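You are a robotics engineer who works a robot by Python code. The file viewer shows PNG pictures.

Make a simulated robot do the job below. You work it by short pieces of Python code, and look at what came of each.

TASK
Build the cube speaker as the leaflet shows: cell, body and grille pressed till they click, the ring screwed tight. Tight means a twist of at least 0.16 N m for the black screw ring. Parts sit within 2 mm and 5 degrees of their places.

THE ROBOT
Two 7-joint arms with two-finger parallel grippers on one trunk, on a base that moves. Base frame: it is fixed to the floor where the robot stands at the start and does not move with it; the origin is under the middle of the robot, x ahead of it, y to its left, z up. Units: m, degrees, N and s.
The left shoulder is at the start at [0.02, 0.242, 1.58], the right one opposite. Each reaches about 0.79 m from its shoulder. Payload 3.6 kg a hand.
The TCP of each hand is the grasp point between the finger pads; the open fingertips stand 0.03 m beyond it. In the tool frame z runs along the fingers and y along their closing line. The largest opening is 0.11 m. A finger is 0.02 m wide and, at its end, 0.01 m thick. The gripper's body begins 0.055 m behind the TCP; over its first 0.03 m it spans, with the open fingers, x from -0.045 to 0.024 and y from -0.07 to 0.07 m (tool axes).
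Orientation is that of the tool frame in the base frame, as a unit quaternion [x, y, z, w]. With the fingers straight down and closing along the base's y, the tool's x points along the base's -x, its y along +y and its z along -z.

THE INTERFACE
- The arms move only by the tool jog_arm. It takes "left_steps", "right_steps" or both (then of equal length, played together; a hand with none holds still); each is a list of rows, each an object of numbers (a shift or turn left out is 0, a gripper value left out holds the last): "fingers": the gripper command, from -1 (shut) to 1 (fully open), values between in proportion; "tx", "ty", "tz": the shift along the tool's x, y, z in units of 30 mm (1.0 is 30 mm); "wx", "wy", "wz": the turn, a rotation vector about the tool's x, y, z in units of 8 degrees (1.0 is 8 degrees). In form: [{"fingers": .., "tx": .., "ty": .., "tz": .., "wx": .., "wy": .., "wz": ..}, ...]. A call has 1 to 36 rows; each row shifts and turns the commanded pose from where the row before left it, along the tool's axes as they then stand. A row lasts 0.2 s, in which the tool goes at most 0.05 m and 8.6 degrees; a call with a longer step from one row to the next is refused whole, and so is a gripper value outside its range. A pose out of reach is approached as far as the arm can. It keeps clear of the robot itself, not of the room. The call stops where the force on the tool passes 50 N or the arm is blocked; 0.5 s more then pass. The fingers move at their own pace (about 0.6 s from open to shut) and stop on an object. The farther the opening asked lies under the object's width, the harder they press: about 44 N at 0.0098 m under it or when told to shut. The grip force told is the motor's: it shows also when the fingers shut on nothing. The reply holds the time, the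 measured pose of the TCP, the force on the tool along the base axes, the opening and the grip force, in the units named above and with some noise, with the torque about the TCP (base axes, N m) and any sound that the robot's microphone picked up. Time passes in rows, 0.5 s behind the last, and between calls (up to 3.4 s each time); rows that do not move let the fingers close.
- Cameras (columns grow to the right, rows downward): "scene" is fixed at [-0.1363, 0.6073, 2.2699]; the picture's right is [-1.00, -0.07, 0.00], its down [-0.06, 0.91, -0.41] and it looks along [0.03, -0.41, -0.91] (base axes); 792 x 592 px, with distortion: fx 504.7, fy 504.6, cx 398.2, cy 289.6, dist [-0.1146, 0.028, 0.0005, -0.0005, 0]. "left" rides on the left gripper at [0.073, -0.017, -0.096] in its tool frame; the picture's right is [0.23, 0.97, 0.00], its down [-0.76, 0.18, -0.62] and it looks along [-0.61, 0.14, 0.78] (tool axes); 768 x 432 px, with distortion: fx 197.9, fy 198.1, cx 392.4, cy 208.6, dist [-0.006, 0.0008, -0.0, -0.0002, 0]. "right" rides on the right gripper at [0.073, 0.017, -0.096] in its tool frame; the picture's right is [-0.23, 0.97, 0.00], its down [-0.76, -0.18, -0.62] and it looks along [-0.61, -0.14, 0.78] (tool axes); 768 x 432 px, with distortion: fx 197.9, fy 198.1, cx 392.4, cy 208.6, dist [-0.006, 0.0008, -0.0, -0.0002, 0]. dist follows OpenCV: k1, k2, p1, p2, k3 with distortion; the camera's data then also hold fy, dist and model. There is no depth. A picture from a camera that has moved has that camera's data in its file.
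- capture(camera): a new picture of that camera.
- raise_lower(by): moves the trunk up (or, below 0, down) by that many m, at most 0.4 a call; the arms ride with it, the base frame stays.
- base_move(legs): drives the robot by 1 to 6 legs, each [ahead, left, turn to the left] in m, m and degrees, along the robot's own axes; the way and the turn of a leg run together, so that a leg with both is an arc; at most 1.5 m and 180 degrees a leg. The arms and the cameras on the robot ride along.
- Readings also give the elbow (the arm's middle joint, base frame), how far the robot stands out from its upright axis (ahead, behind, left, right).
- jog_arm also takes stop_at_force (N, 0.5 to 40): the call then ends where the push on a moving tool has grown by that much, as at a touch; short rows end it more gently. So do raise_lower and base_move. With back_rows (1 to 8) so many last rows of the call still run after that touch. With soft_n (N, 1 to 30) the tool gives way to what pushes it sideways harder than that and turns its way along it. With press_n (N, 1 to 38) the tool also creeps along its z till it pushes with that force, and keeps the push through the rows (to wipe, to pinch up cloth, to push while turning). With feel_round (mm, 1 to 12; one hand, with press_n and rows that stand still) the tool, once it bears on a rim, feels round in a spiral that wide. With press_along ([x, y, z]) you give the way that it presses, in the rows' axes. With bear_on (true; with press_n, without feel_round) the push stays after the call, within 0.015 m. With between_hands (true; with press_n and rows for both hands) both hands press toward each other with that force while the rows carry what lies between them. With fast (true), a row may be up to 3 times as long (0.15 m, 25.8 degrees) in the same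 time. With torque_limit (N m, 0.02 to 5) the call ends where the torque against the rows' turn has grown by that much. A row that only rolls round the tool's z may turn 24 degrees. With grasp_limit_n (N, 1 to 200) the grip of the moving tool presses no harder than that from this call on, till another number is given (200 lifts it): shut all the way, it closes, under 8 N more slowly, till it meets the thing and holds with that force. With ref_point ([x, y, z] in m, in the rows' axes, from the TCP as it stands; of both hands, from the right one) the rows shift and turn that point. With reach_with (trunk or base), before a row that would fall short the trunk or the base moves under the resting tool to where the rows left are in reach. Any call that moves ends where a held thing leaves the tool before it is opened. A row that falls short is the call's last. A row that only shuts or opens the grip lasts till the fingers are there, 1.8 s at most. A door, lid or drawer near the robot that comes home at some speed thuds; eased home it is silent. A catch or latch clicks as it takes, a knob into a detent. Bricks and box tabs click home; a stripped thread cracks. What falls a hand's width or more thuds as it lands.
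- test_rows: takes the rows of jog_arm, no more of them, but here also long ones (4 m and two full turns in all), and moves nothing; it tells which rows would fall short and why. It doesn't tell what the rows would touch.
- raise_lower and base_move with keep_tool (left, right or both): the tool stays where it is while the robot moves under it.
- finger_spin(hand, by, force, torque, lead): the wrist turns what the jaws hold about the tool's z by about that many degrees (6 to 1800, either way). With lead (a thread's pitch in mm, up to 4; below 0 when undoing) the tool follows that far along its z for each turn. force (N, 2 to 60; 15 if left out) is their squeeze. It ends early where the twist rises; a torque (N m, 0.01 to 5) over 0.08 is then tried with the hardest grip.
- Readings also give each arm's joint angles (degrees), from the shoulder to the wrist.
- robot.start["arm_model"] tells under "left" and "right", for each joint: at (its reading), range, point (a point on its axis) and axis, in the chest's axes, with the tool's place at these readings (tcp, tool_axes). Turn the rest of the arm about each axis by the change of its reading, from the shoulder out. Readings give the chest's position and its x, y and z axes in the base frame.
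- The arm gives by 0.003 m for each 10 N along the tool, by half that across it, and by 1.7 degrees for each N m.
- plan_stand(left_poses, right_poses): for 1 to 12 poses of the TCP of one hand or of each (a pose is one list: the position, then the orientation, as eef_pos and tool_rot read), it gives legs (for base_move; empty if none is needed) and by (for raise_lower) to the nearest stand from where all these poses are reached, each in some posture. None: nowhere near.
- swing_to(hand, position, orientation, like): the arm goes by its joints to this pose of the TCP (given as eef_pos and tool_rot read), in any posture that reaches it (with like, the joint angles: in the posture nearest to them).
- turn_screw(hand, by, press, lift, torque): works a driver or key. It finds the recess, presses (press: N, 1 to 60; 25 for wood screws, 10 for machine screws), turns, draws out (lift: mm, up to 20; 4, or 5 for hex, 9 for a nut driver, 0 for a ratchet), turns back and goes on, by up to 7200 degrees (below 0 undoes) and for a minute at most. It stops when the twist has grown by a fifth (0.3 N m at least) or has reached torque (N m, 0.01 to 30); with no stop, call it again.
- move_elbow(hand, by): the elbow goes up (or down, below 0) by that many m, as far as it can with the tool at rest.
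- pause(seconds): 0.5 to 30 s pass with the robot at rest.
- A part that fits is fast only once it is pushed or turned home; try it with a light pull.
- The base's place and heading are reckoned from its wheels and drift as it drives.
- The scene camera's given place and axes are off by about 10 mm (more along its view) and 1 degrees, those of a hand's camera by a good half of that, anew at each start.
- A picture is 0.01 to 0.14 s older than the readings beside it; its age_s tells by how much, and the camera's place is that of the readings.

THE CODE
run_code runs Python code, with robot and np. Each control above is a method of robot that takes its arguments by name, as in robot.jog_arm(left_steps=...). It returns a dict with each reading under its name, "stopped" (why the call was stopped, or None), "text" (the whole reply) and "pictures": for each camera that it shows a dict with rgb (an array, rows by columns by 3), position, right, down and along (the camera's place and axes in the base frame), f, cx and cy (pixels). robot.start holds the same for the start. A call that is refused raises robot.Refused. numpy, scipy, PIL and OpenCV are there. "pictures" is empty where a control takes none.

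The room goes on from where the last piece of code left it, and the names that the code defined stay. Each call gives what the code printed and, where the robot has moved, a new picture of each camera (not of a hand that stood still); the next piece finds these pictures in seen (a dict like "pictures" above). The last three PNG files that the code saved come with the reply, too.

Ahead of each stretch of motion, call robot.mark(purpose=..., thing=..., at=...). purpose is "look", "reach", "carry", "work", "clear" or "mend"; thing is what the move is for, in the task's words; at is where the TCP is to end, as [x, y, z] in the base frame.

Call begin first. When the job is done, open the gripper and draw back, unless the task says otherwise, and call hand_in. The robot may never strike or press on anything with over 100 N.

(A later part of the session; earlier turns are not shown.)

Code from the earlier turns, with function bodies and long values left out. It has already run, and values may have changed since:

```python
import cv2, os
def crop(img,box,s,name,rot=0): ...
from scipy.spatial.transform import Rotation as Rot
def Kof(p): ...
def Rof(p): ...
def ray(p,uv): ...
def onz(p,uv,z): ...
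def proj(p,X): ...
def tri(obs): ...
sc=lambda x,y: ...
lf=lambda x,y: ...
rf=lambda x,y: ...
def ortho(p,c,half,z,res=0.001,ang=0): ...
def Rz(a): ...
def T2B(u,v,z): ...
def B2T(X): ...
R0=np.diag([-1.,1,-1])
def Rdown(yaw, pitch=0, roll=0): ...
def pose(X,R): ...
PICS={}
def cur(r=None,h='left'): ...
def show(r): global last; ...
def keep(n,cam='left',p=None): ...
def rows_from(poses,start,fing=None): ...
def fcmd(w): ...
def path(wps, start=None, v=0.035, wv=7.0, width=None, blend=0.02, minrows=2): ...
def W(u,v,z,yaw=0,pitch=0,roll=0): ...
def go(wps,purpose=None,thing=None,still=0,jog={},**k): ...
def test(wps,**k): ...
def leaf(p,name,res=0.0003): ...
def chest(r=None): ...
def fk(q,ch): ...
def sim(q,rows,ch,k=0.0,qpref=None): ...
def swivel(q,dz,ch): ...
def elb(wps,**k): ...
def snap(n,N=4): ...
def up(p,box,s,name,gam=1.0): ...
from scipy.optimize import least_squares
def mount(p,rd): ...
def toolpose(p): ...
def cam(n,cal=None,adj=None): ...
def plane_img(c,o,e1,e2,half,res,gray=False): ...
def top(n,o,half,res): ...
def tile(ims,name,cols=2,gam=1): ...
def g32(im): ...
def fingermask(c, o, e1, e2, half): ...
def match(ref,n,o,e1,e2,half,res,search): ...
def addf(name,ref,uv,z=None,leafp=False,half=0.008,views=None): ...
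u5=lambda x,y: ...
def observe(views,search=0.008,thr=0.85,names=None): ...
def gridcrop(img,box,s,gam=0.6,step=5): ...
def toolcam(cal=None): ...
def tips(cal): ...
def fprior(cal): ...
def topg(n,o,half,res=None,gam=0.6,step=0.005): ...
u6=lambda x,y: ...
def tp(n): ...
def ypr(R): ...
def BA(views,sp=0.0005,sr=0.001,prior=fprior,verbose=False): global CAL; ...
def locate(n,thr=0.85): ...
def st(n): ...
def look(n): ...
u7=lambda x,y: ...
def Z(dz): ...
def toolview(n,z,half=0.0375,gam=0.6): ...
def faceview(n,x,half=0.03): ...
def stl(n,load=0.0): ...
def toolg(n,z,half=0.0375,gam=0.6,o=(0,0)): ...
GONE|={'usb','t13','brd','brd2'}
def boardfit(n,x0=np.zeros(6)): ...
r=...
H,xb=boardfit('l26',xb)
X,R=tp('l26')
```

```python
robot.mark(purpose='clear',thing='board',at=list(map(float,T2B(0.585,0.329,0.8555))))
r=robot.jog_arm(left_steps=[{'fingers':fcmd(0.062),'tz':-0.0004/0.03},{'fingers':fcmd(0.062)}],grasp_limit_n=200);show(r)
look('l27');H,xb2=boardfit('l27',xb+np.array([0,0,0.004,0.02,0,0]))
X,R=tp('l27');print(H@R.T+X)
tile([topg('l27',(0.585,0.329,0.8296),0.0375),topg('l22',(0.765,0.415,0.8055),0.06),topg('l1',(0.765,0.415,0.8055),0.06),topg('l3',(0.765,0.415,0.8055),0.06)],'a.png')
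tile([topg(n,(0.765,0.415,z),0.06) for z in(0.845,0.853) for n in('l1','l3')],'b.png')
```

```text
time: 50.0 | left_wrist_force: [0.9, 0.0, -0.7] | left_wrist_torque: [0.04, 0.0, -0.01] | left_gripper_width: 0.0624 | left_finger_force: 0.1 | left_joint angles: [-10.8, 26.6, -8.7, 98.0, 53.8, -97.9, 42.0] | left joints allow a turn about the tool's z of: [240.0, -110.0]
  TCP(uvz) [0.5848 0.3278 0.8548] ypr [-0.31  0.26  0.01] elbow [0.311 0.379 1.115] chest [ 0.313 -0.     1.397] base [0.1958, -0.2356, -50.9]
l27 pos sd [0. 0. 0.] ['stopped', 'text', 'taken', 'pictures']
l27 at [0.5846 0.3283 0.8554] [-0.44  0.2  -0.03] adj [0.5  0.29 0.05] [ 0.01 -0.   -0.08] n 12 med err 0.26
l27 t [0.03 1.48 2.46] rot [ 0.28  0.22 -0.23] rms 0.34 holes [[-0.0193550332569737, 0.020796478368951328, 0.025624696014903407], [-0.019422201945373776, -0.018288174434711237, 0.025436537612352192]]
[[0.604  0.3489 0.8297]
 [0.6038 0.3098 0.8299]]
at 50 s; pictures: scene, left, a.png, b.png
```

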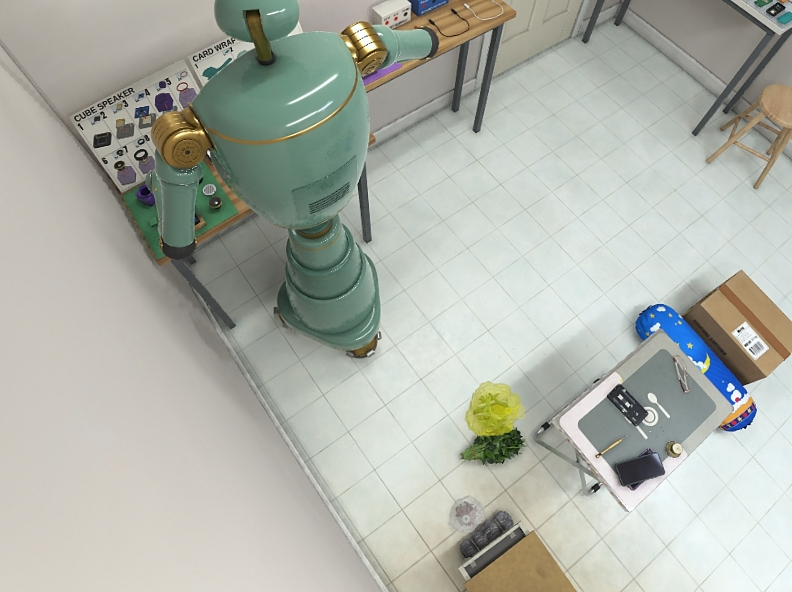

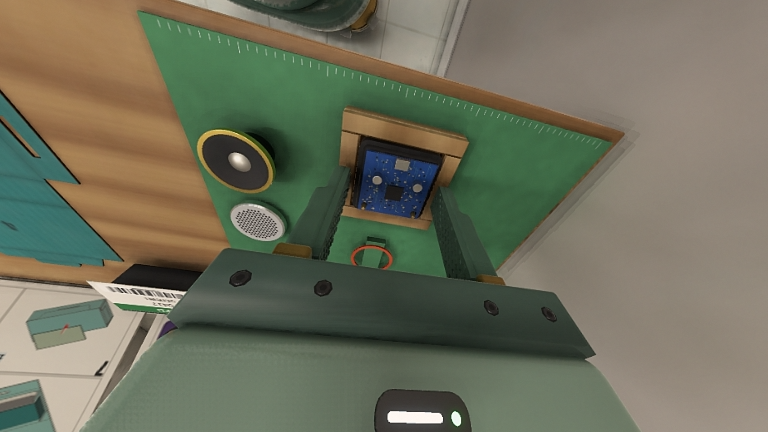

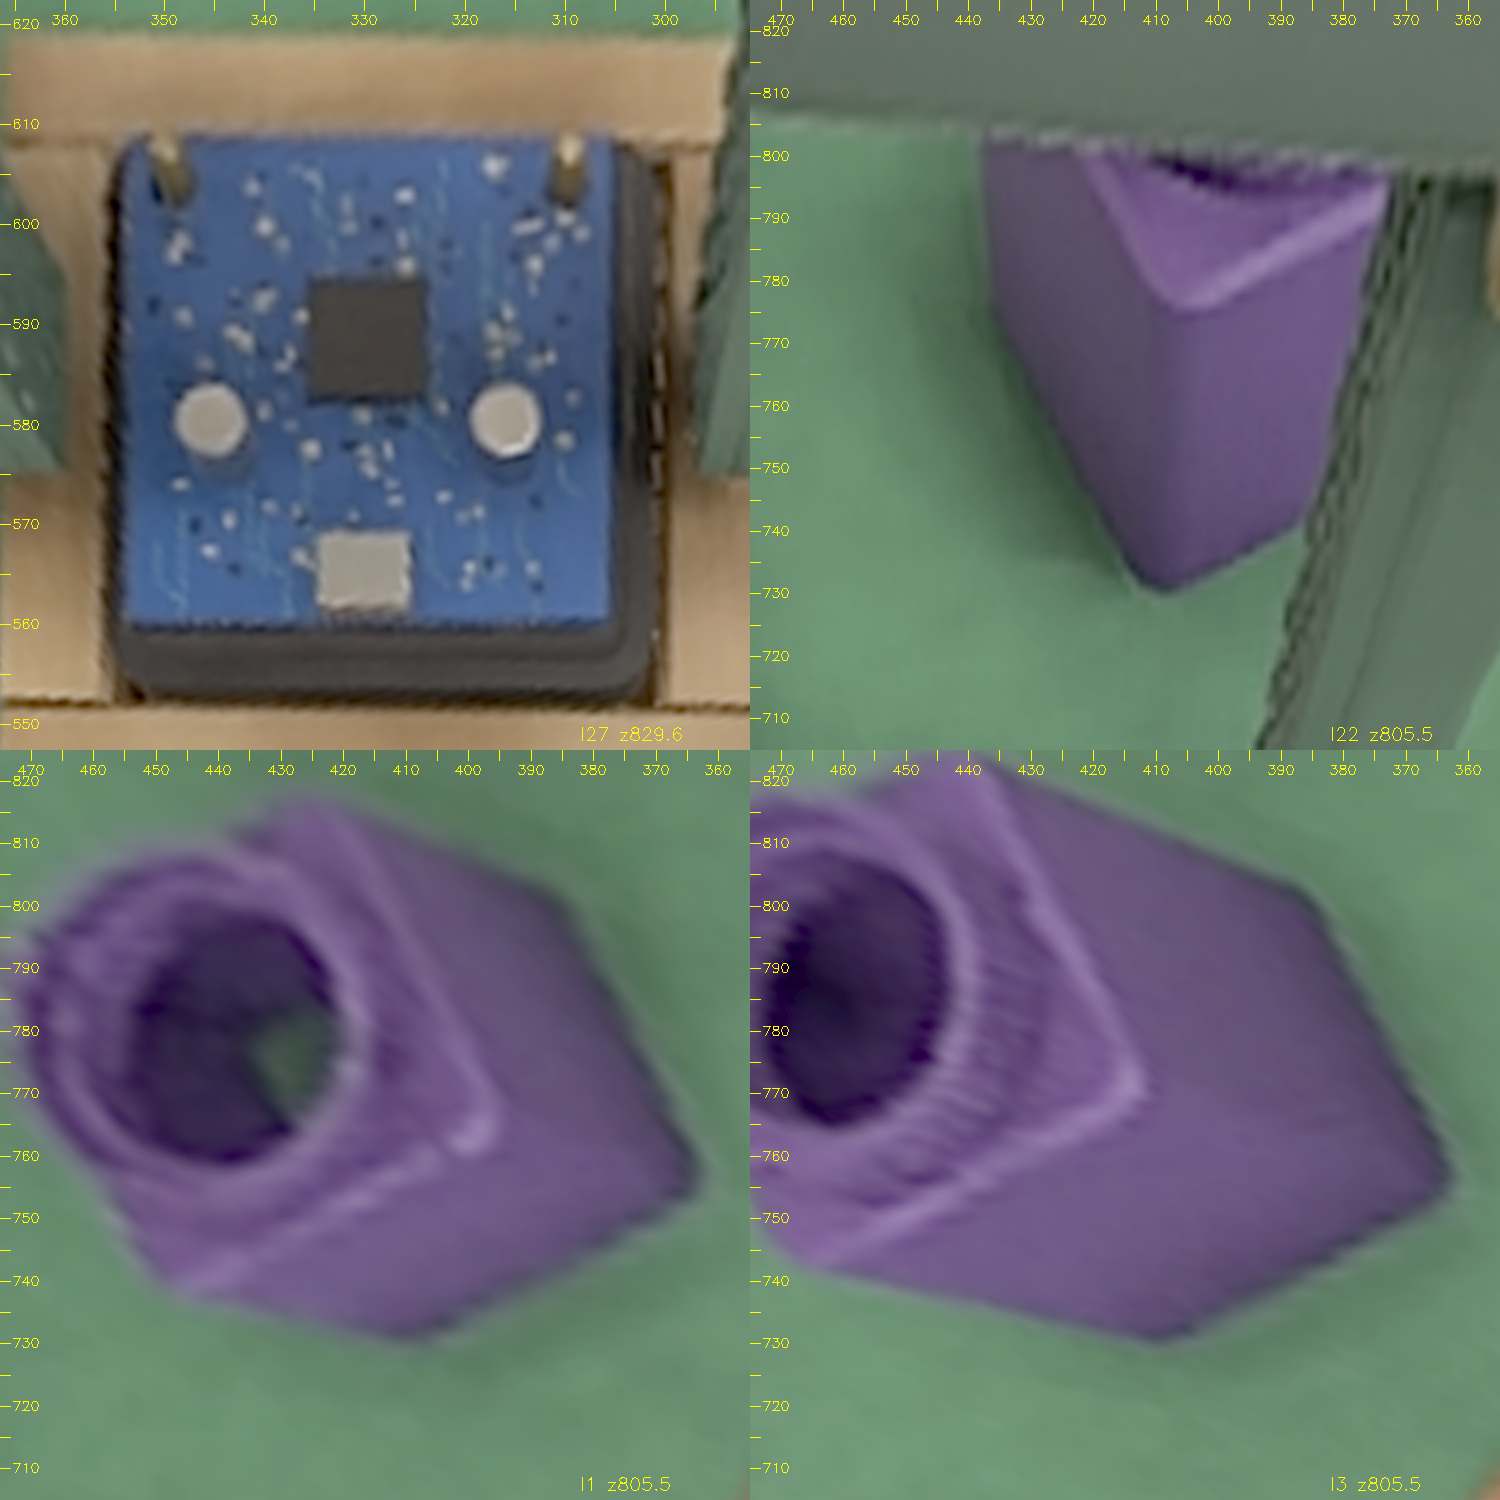

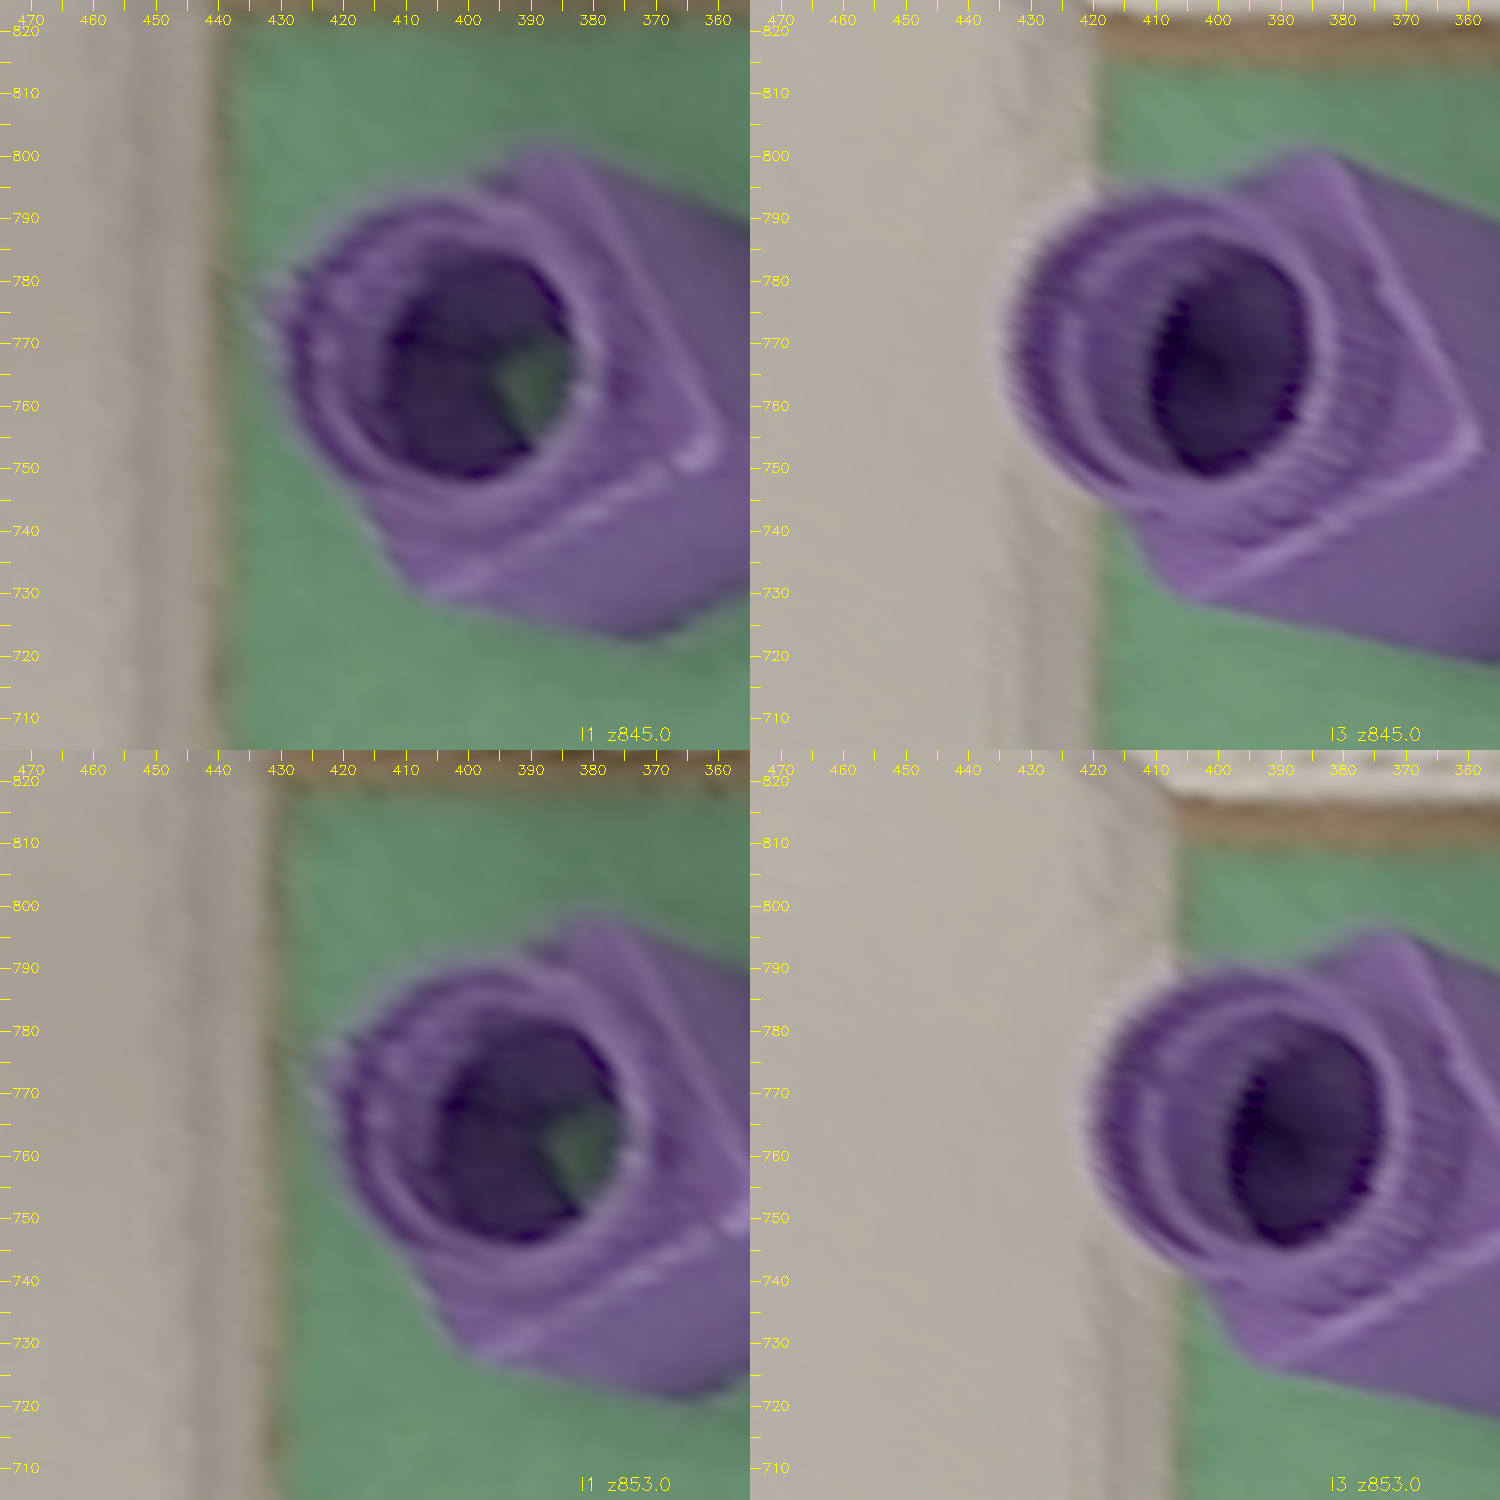

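```python
w=[W(0.585,0.3285,0.895,-0.4),W(0.7665,0.397,0.895,27.7),W(0.7665,0.397,0.888,27.7)]
elb(w)
rows=path(w,start=st('l27'),v=0.035,blend=0.02,width=0.076)
robot.mark(purpose='reach',thing='body',at=list(map(float,w[-1][0])))
r=robot.jog_arm(left_steps=rows);show(r)
look('l28')
tile([topg('l28',(0.765,0.397,z),0.05) for z in(0.8055,0.8435,0.847,0.851)],'b.png')
```

```text
elbow max v 0.385 q [ 26.  23.  -6.  57.  54. -98.  52.]
time: 52.3 | left_wrist_force: [0.4, 0.3, 0.6] | left_wrist_torque: [-0.03, 0.01, -0.02] | left_gripper_width: 0.076 | left_finger_force: 0.0 | left_joint angles: [26.5, 22.8, -6.7, 56.6, 54.0, -98.3, 51.3] | left joints allow a turn about the tool's z of: [230.0, -180.0]
  TCP(uvz) [0.7675 0.3966 0.8888] ypr [27.51  0.05 -0.36] elbow [0.488 0.358 1.146] chest [ 0.313 -0.     1.397] base [0.1958, -0.2356, -50.9]
l28 pos sd [0. 0. 0.] ['stopped', 'text', 'taken', 'pictures']
no landmarks
at 52 s; pictures: scene, left, b.png
```

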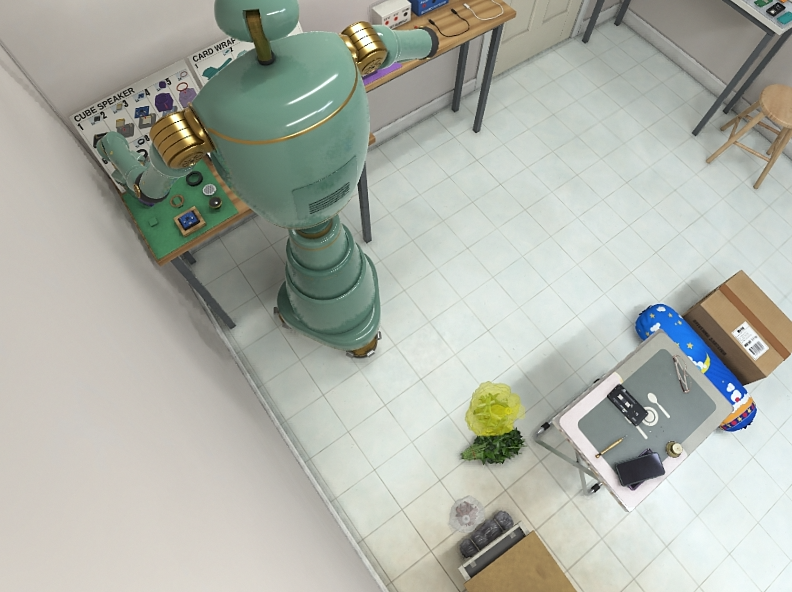

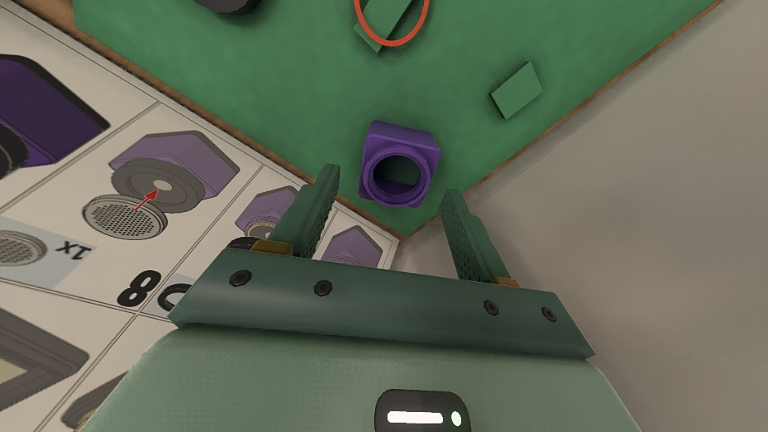

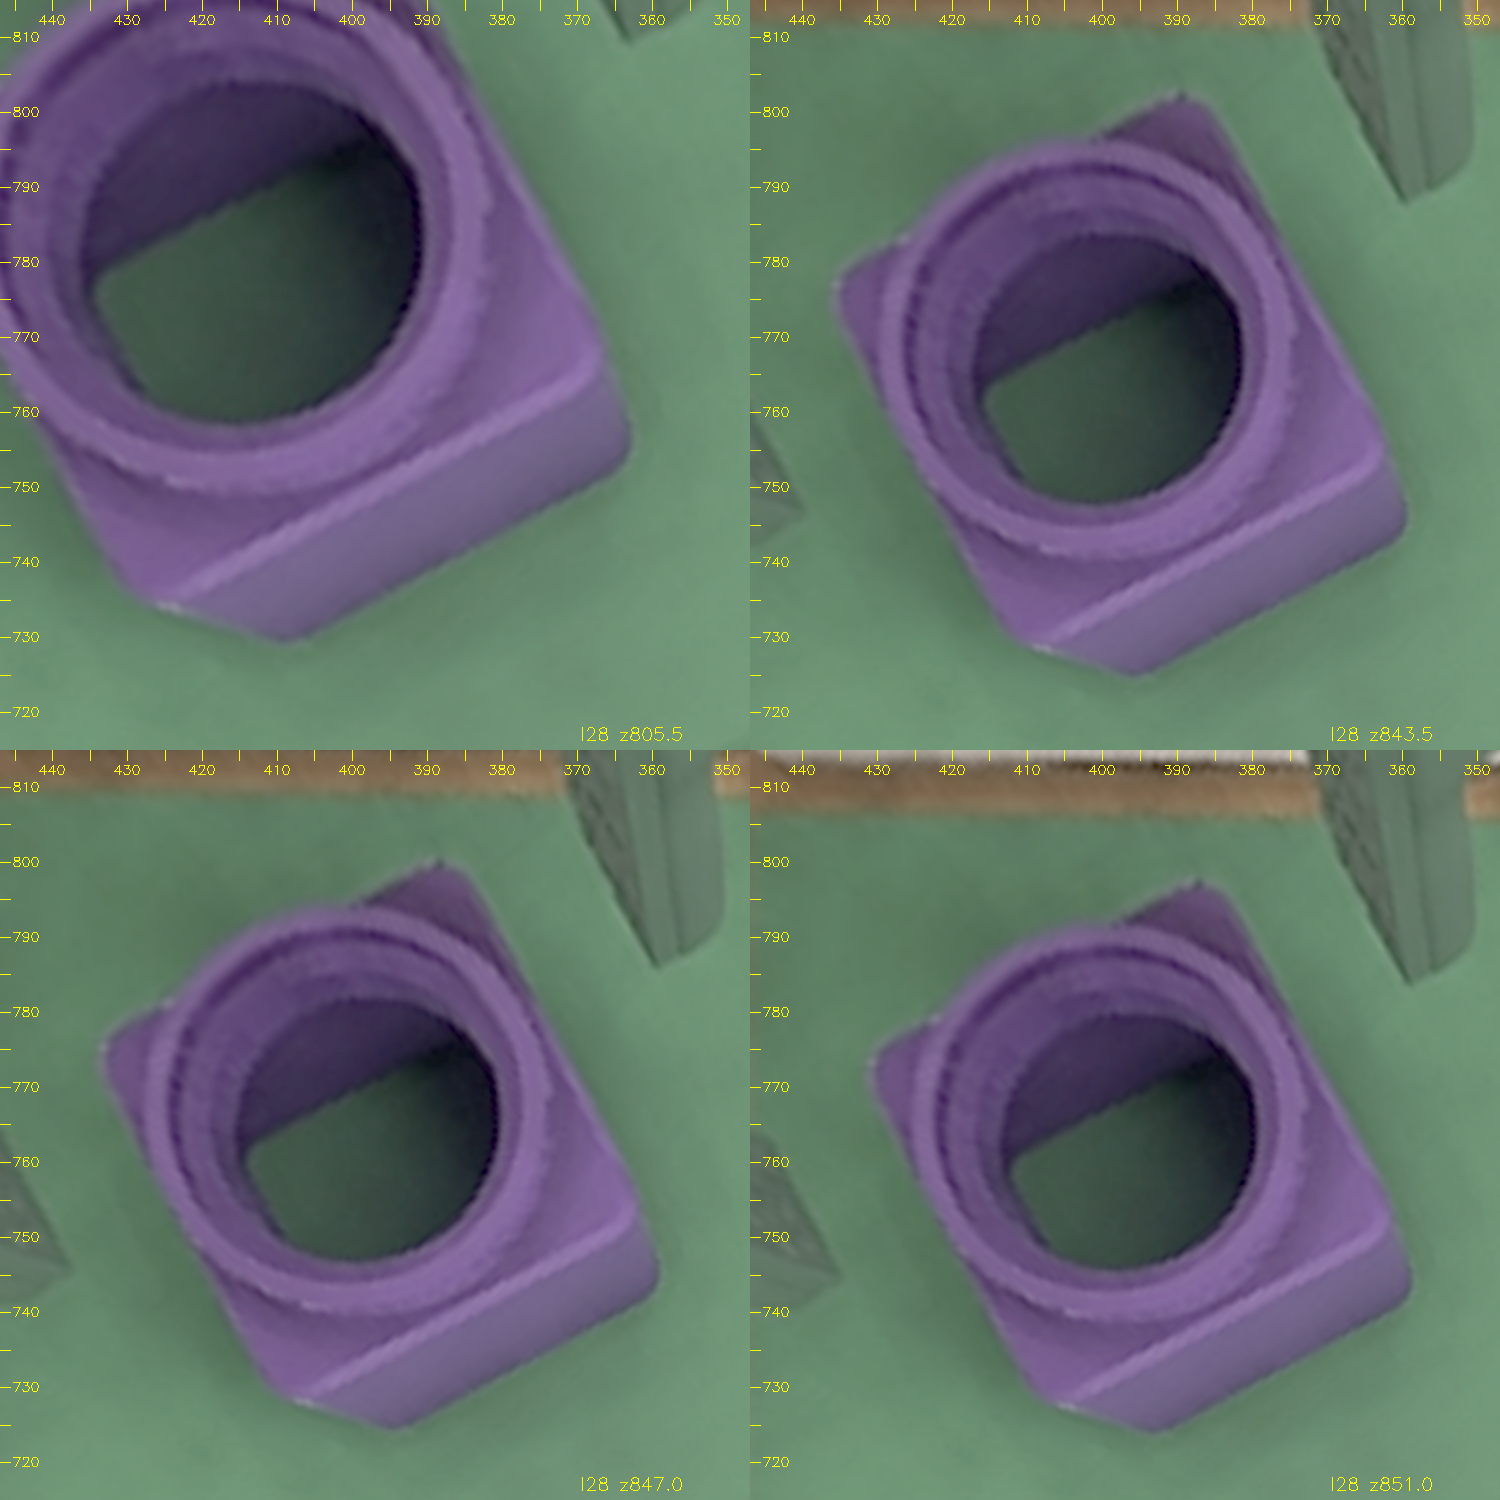

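```python
print(tp('l28')[0],ypr(tp('l28')[1]))
w=[W(0.7657,0.399,0.850,27.8)]
rows=path(w,start=st('l28'),v=0.015)+[{'fingers':-1.0}]
robot.mark(purpose='reach',thing='body',at=list(map(float,w[-1][0])))
r=robot.jog_arm(left_steps=rows,grasp_limit_n=35);show(r)
look('l29');X,R=tp('l29')
tile([toolg('l29',X[2]-z,0.045) for z in(0.8055,0.8435,0.847,0.851)],'b.png')
```

```text
[0.7668 0.3966 0.8894] [27.42  0.16 -0.28]
time: 54.2 | left_wrist_force: [0.7, 1.0, 0.4] | left_wrist_torque: [0.02, 0.01, 0.01] | left_gripper_width: 0.0572 | left_finger_force: 21.3 | left_joint angles: [30.1, 21.3, -9.6, 43.4, 49.1, -85.6, 44.4] | left joints allow a turn about the tool's z of: [220.0, -160.0]
  TCP(uvz) [0.7667 0.4001 0.8501] ypr [27.96 -0.2   0.16] elbow [0.508 0.347 1.151] chest [ 0.313 -0.     1.397] base [0.1958, -0.2356, -50.9]
l29 pos sd [0. 0. 0.] ['stopped', 'text', 'taken', 'pictures']
no landmarks
at 54 s; pictures: scene, left, b.png
```

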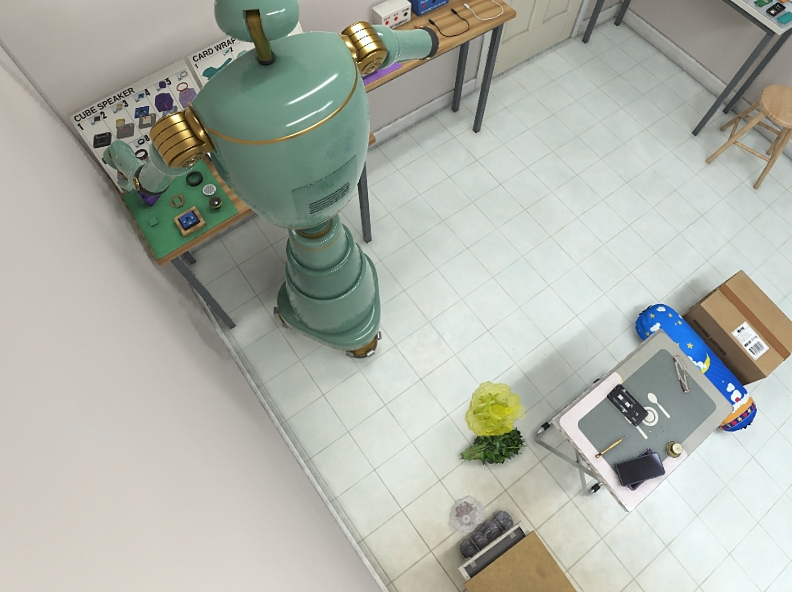

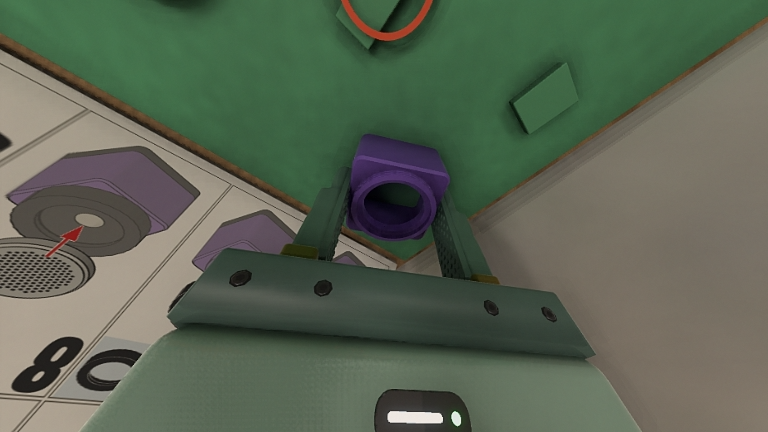

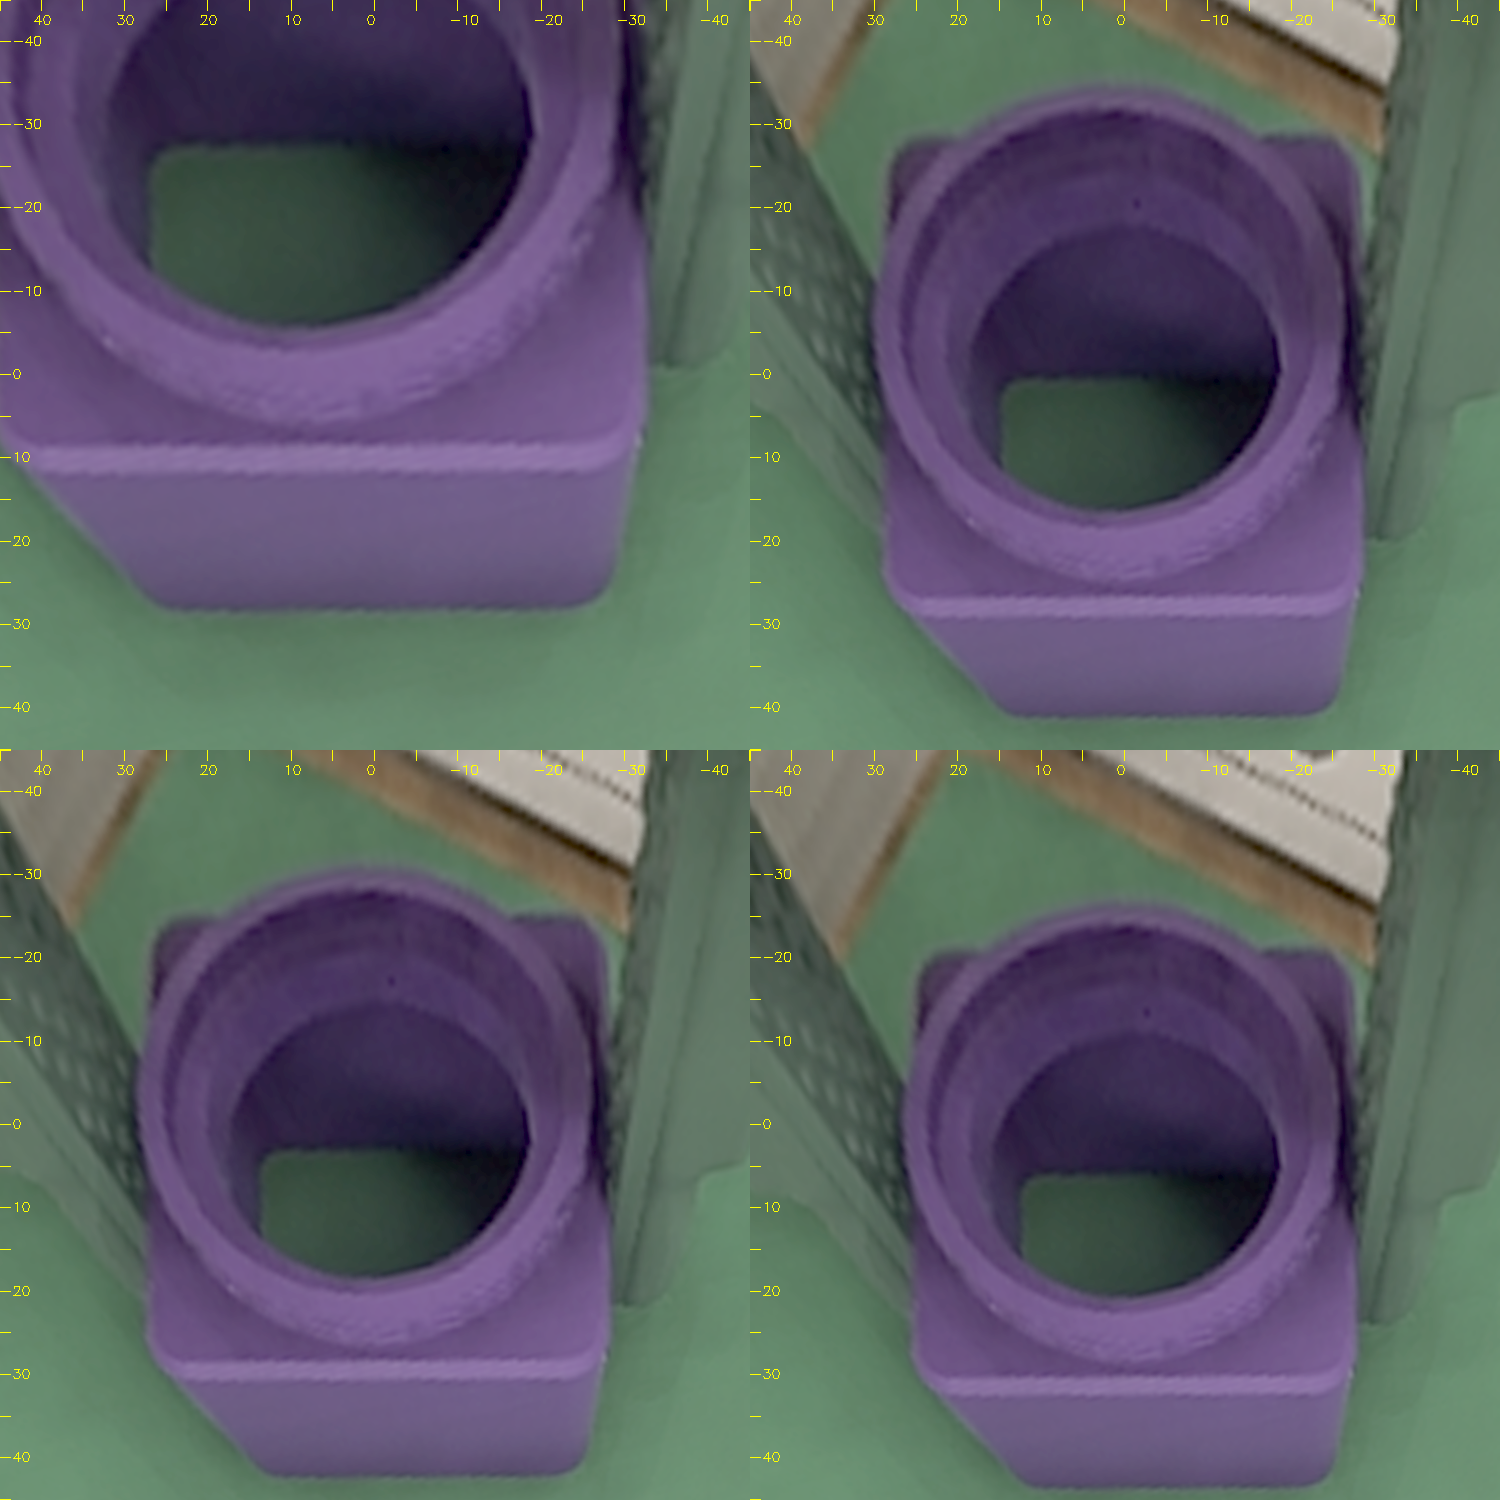

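```python
print(tp('l29')[0],ypr(tp('l29')[1]))
X,R=tp('l29');BODYZ=X[2]-0.8055
w=[W(X[0],X[1],0.897,27.8),W(0.5845,0.3292,0.897,-0.5),W(0.5845,0.3292,0.883,-0.5)]
elb(w)
r=go(w,'carry','body',start=st('l29'),v=0.03,blend=0.013)
look('l30');X,R=tp('l30')
tile([toolg('l30',BODYZ,0.045),toolg('l30',BODYZ-0.038,0.045),topg('l30',(0.585,0.329,X[2]-BODYZ),0.045),topg('l30',(0.585,0.329,0.8275),0.045,gam=0.45)],'b.png')
```

```text
[0.766  0.3999 0.8501] [27.86 -0.12  0.29]
elbow max v 0.385 q [ -12.   28.   -7.  104.   58. -104.   46.]
time: 56.6 | left_wrist_force: [-0.1, 1.1, -0.4] | left_wrist_torque: [0.01, 0.01, 0.01] | left_gripper_width: 0.0568 | left_finger_force: 33.9 | left_joint angles: [-12.6, 27.9, -6.7, 104.1, 57.3, -102.9, 45.4] | left joints allow a turn about the tool's z of: [240.0, -110.0]
  TCP(uvz) [0.5833 0.3293 0.8806] ypr [-0.16 -0.35 -0.21] elbow [0.303 0.383 1.119] chest [ 0.313 -0.     1.397] base [0.1958, -0.2356, -50.9]
l30 pos sd [0. 0. 0.] ['stopped', 'text', 'taken', 'pictures']
l30 at [0.5823 0.33   0.8816] [-0.28 -0.3  -0.22] adj [-0.34 -0.66 -0.33] [ 0.01  0.   -0.07] n 9 med err 0.12
at 57 s; pictures: scene, left, b.png
```

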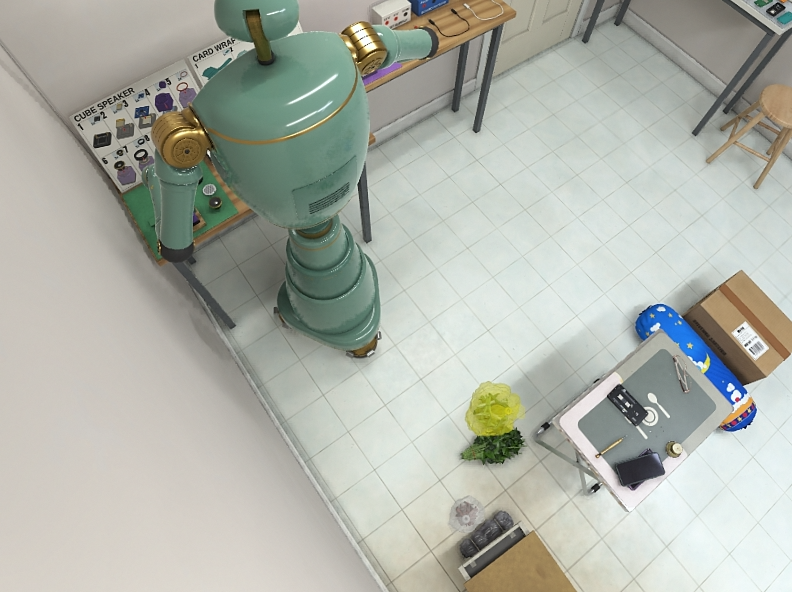

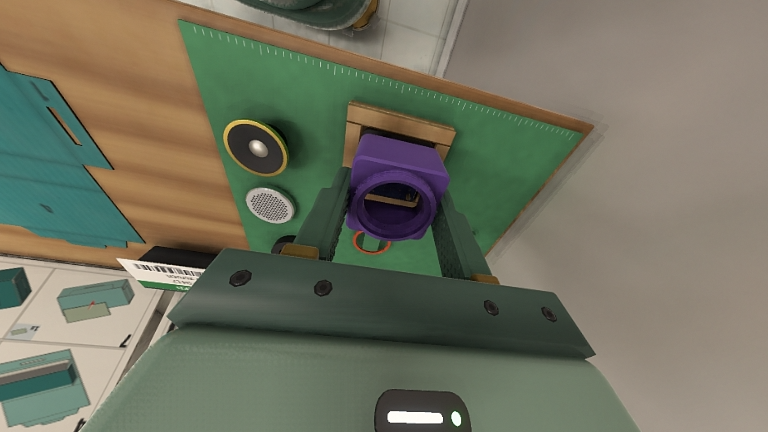

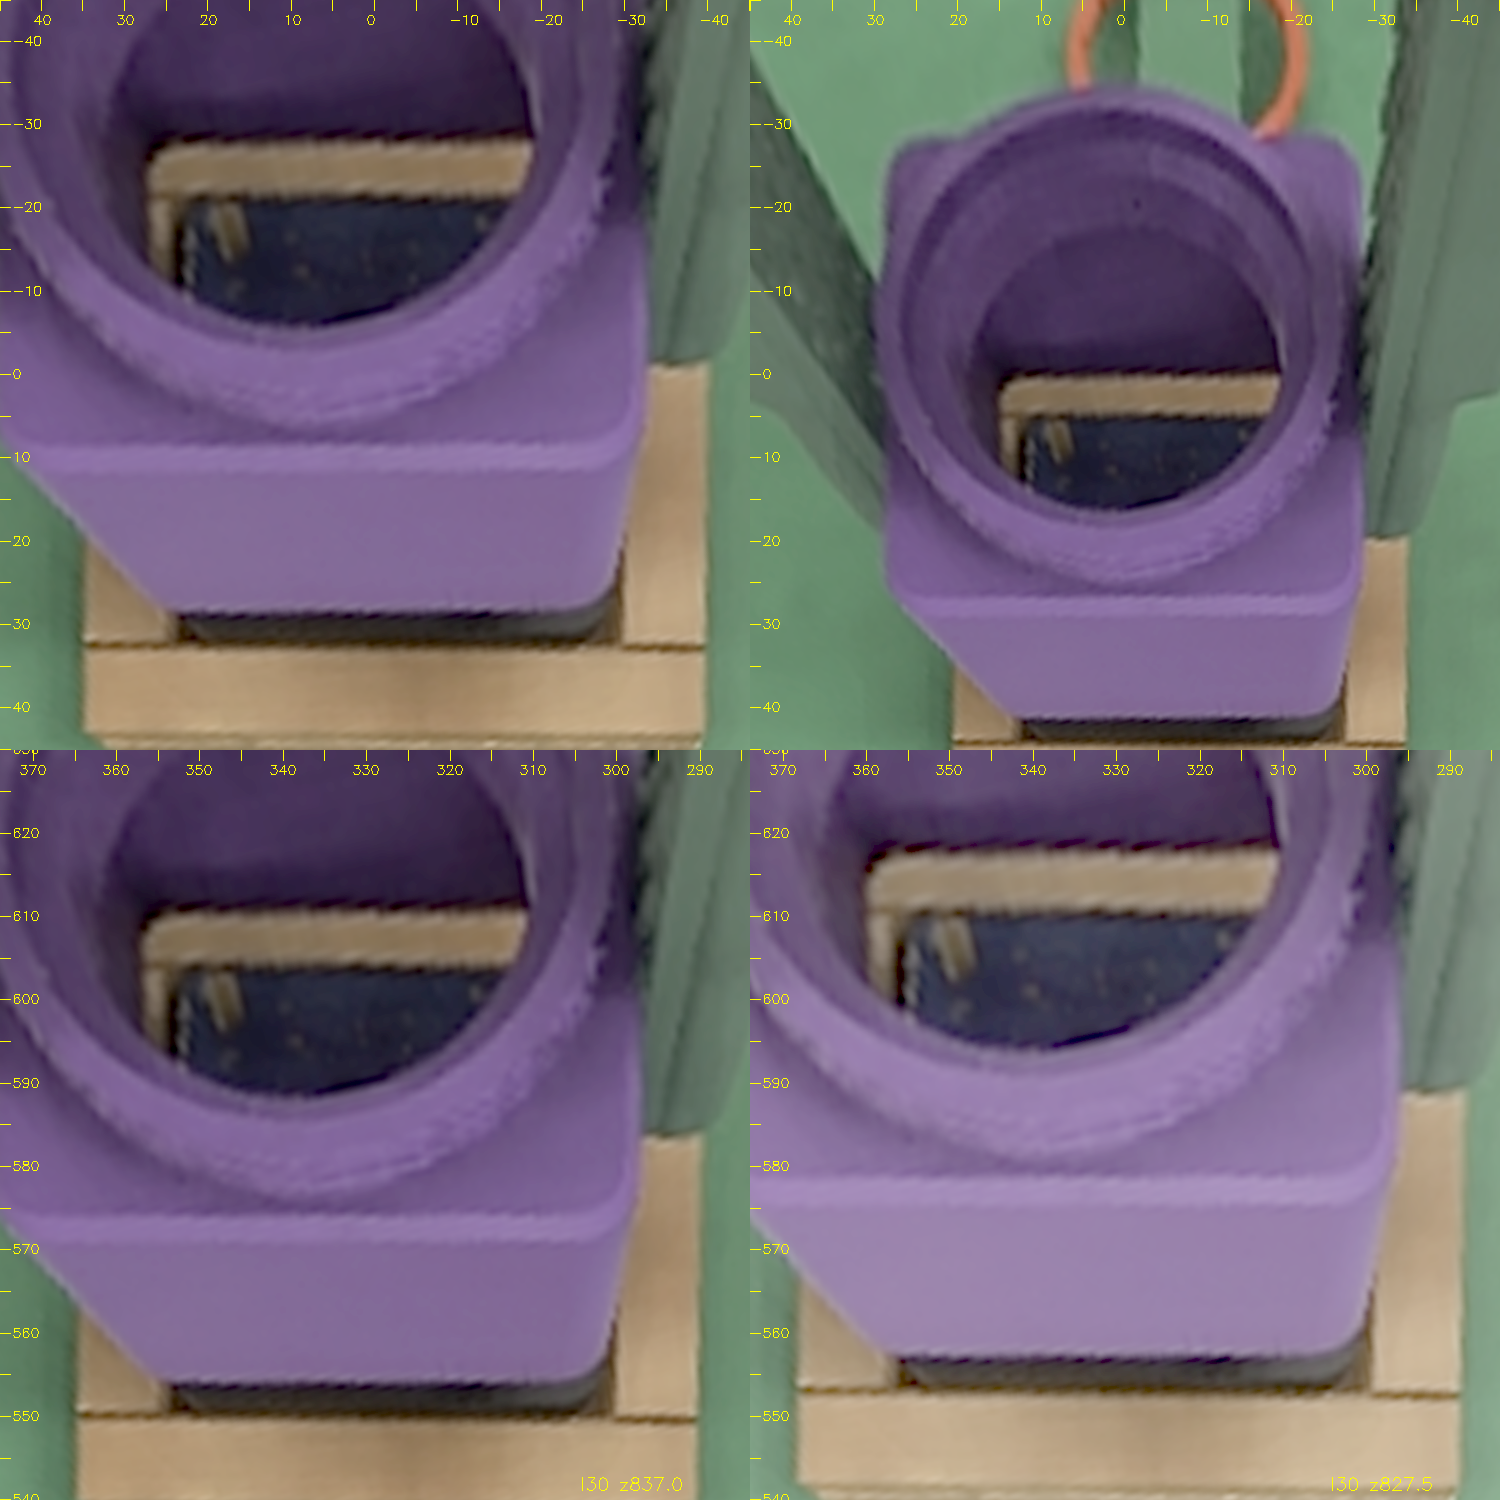

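```python
r=go([W(0.5843,0.3293,0.8785,-0.5),W(0.5843,0.3293,0.864,-0.5)],'carry','body',start=st('l30'),v=0.0025,blend=0.001,jog=dict(stop_at_force=4))
look('l31');X,R=tp('l31')
tile([toolg('l31',BODYZ,0.045),topg('l31',(0.585,0.329,X[2]-BODYZ),0.045)],'b.png')
```

```text
time: 58.9 | left_wrist_force: [-0.8, 1.0, -1.0] | left_wrist_torque: [0.04, 0.0, 0.03] | left_gripper_width: 0.0568 | left_finger_force: 34.4 | left_joint angles: [-11.1, 27.1, -8.2, 100.6, 55.3, -100.6, 43.6] | left joints allow a turn about the tool's z of: [240.0, -110.0] | heard: snap | stopped in row 9 (left hand): the force on the tool changed by as much as was asked; the commanded pose now lies on the row's line, as far along as the tool got
  TCP(uvz) [0.5859 0.3275 0.8677] ypr [-0.57  0.1   0.21] elbow [0.305 0.38  1.119] chest [ 0.313 -0.     1.397] base [0.1958, -0.2356, -50.9]
l31 pos sd [0. 0. 0.] ['stopped', 'text', 'taken', 'pictures']
l31 at [0.585  0.3282 0.8673] [-0.73  0.19  0.19] adj [-0.87  0.48 -0.92] [-0.01 -0.   -0.02] n 9 med err 0.11
at 59 s; pictures: scene, left, b.png
```

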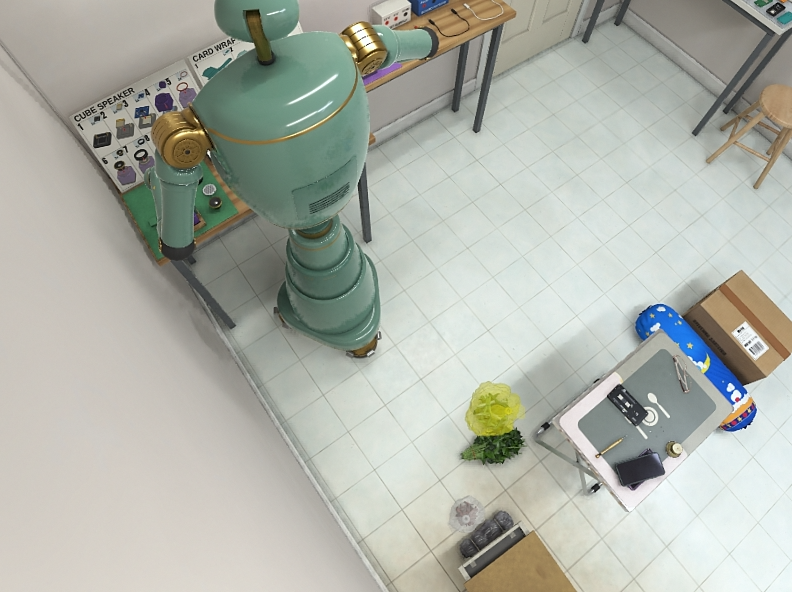

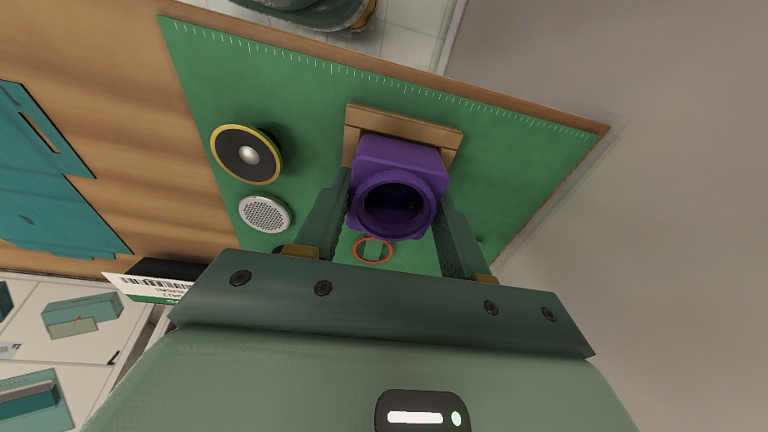

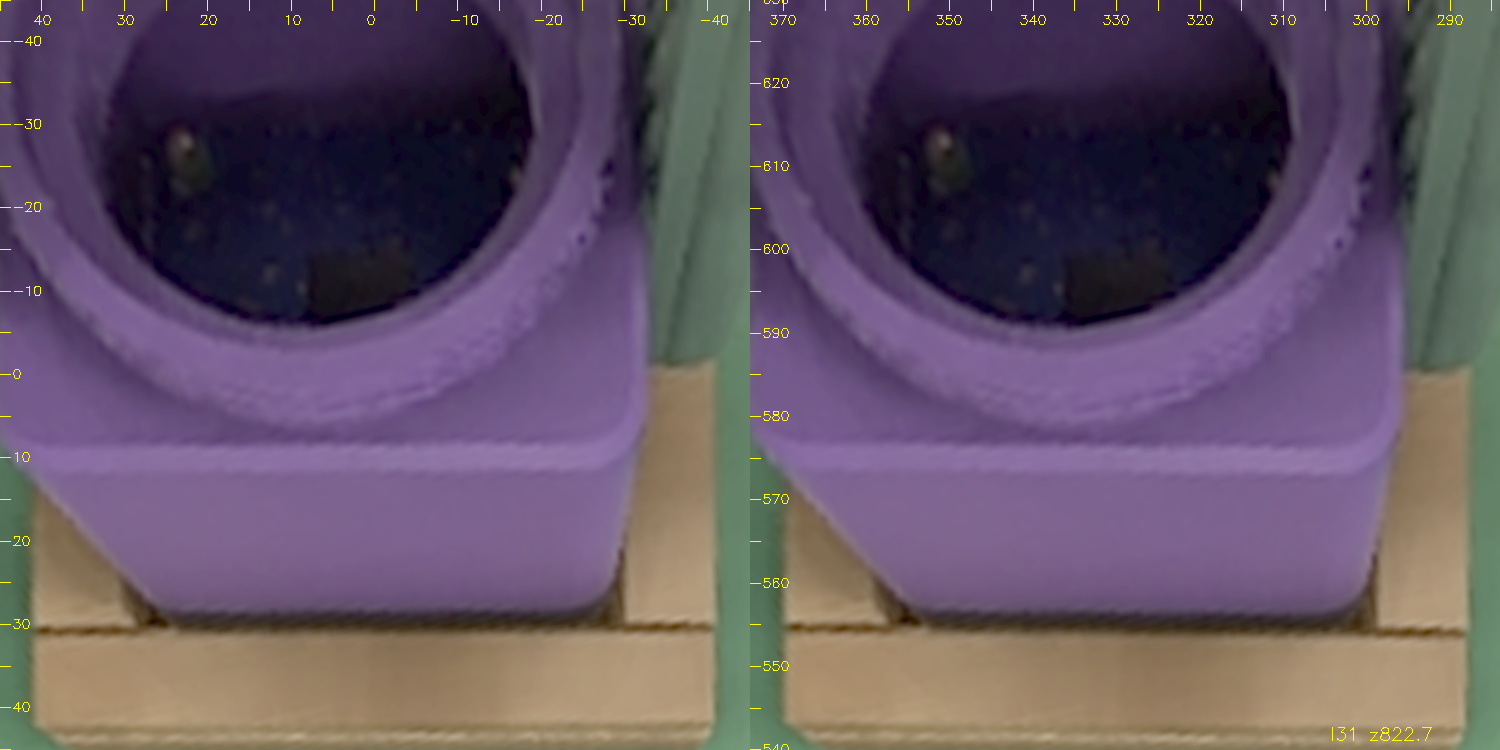

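```python
robot.mark(purpose='work',thing='body',at=list(map(float,T2B(0.585,0.3283,0.867))))
r=robot.jog_arm(left_steps=[{'tx':0.0}]*5,press_n=16);show(r)
look('l32');X,R=tp('l32')
tile([topg(n,(0.688,0.329,0.816),0.0375) for n in('l22','l6','l3','l23')],'b.png')
```

```text
time: 60.1 | left_wrist_force: [-2.5, 4.5, 14.6] | left_mean force: [-2.38, 5.81, 14.0] | left_wrist_torque: [0.08, -0.05, 0.0] | left_gripper_width: 0.0568 | left_finger_force: 34.5 | left_joint angles: [-11.2, 27.1, -8.2, 100.5, 55.1, -100.2, 43.4] | left joints allow a turn about the tool's z of: [240.0, -110.0]
  TCP(uvz) [0.5857 0.3274 0.8675] ypr [-0.57 -0.05  0.15] elbow [0.305 0.38  1.119] chest [ 0.312 -0.     1.396] base [0.1958, -0.2356, -50.9]
l32 pos sd [0. 0. 0.] ['stopped', 'text', 'taken', 'pictures']
l32 at [0.5848 0.3282 0.8671] [-0.73 -0.01  0.23] adj [ 0.94  0.89 -0.5 ] [ 0.01 -0.   -0.09] n 9 med err 0.11
at 60 s; pictures: scene, b.png
```

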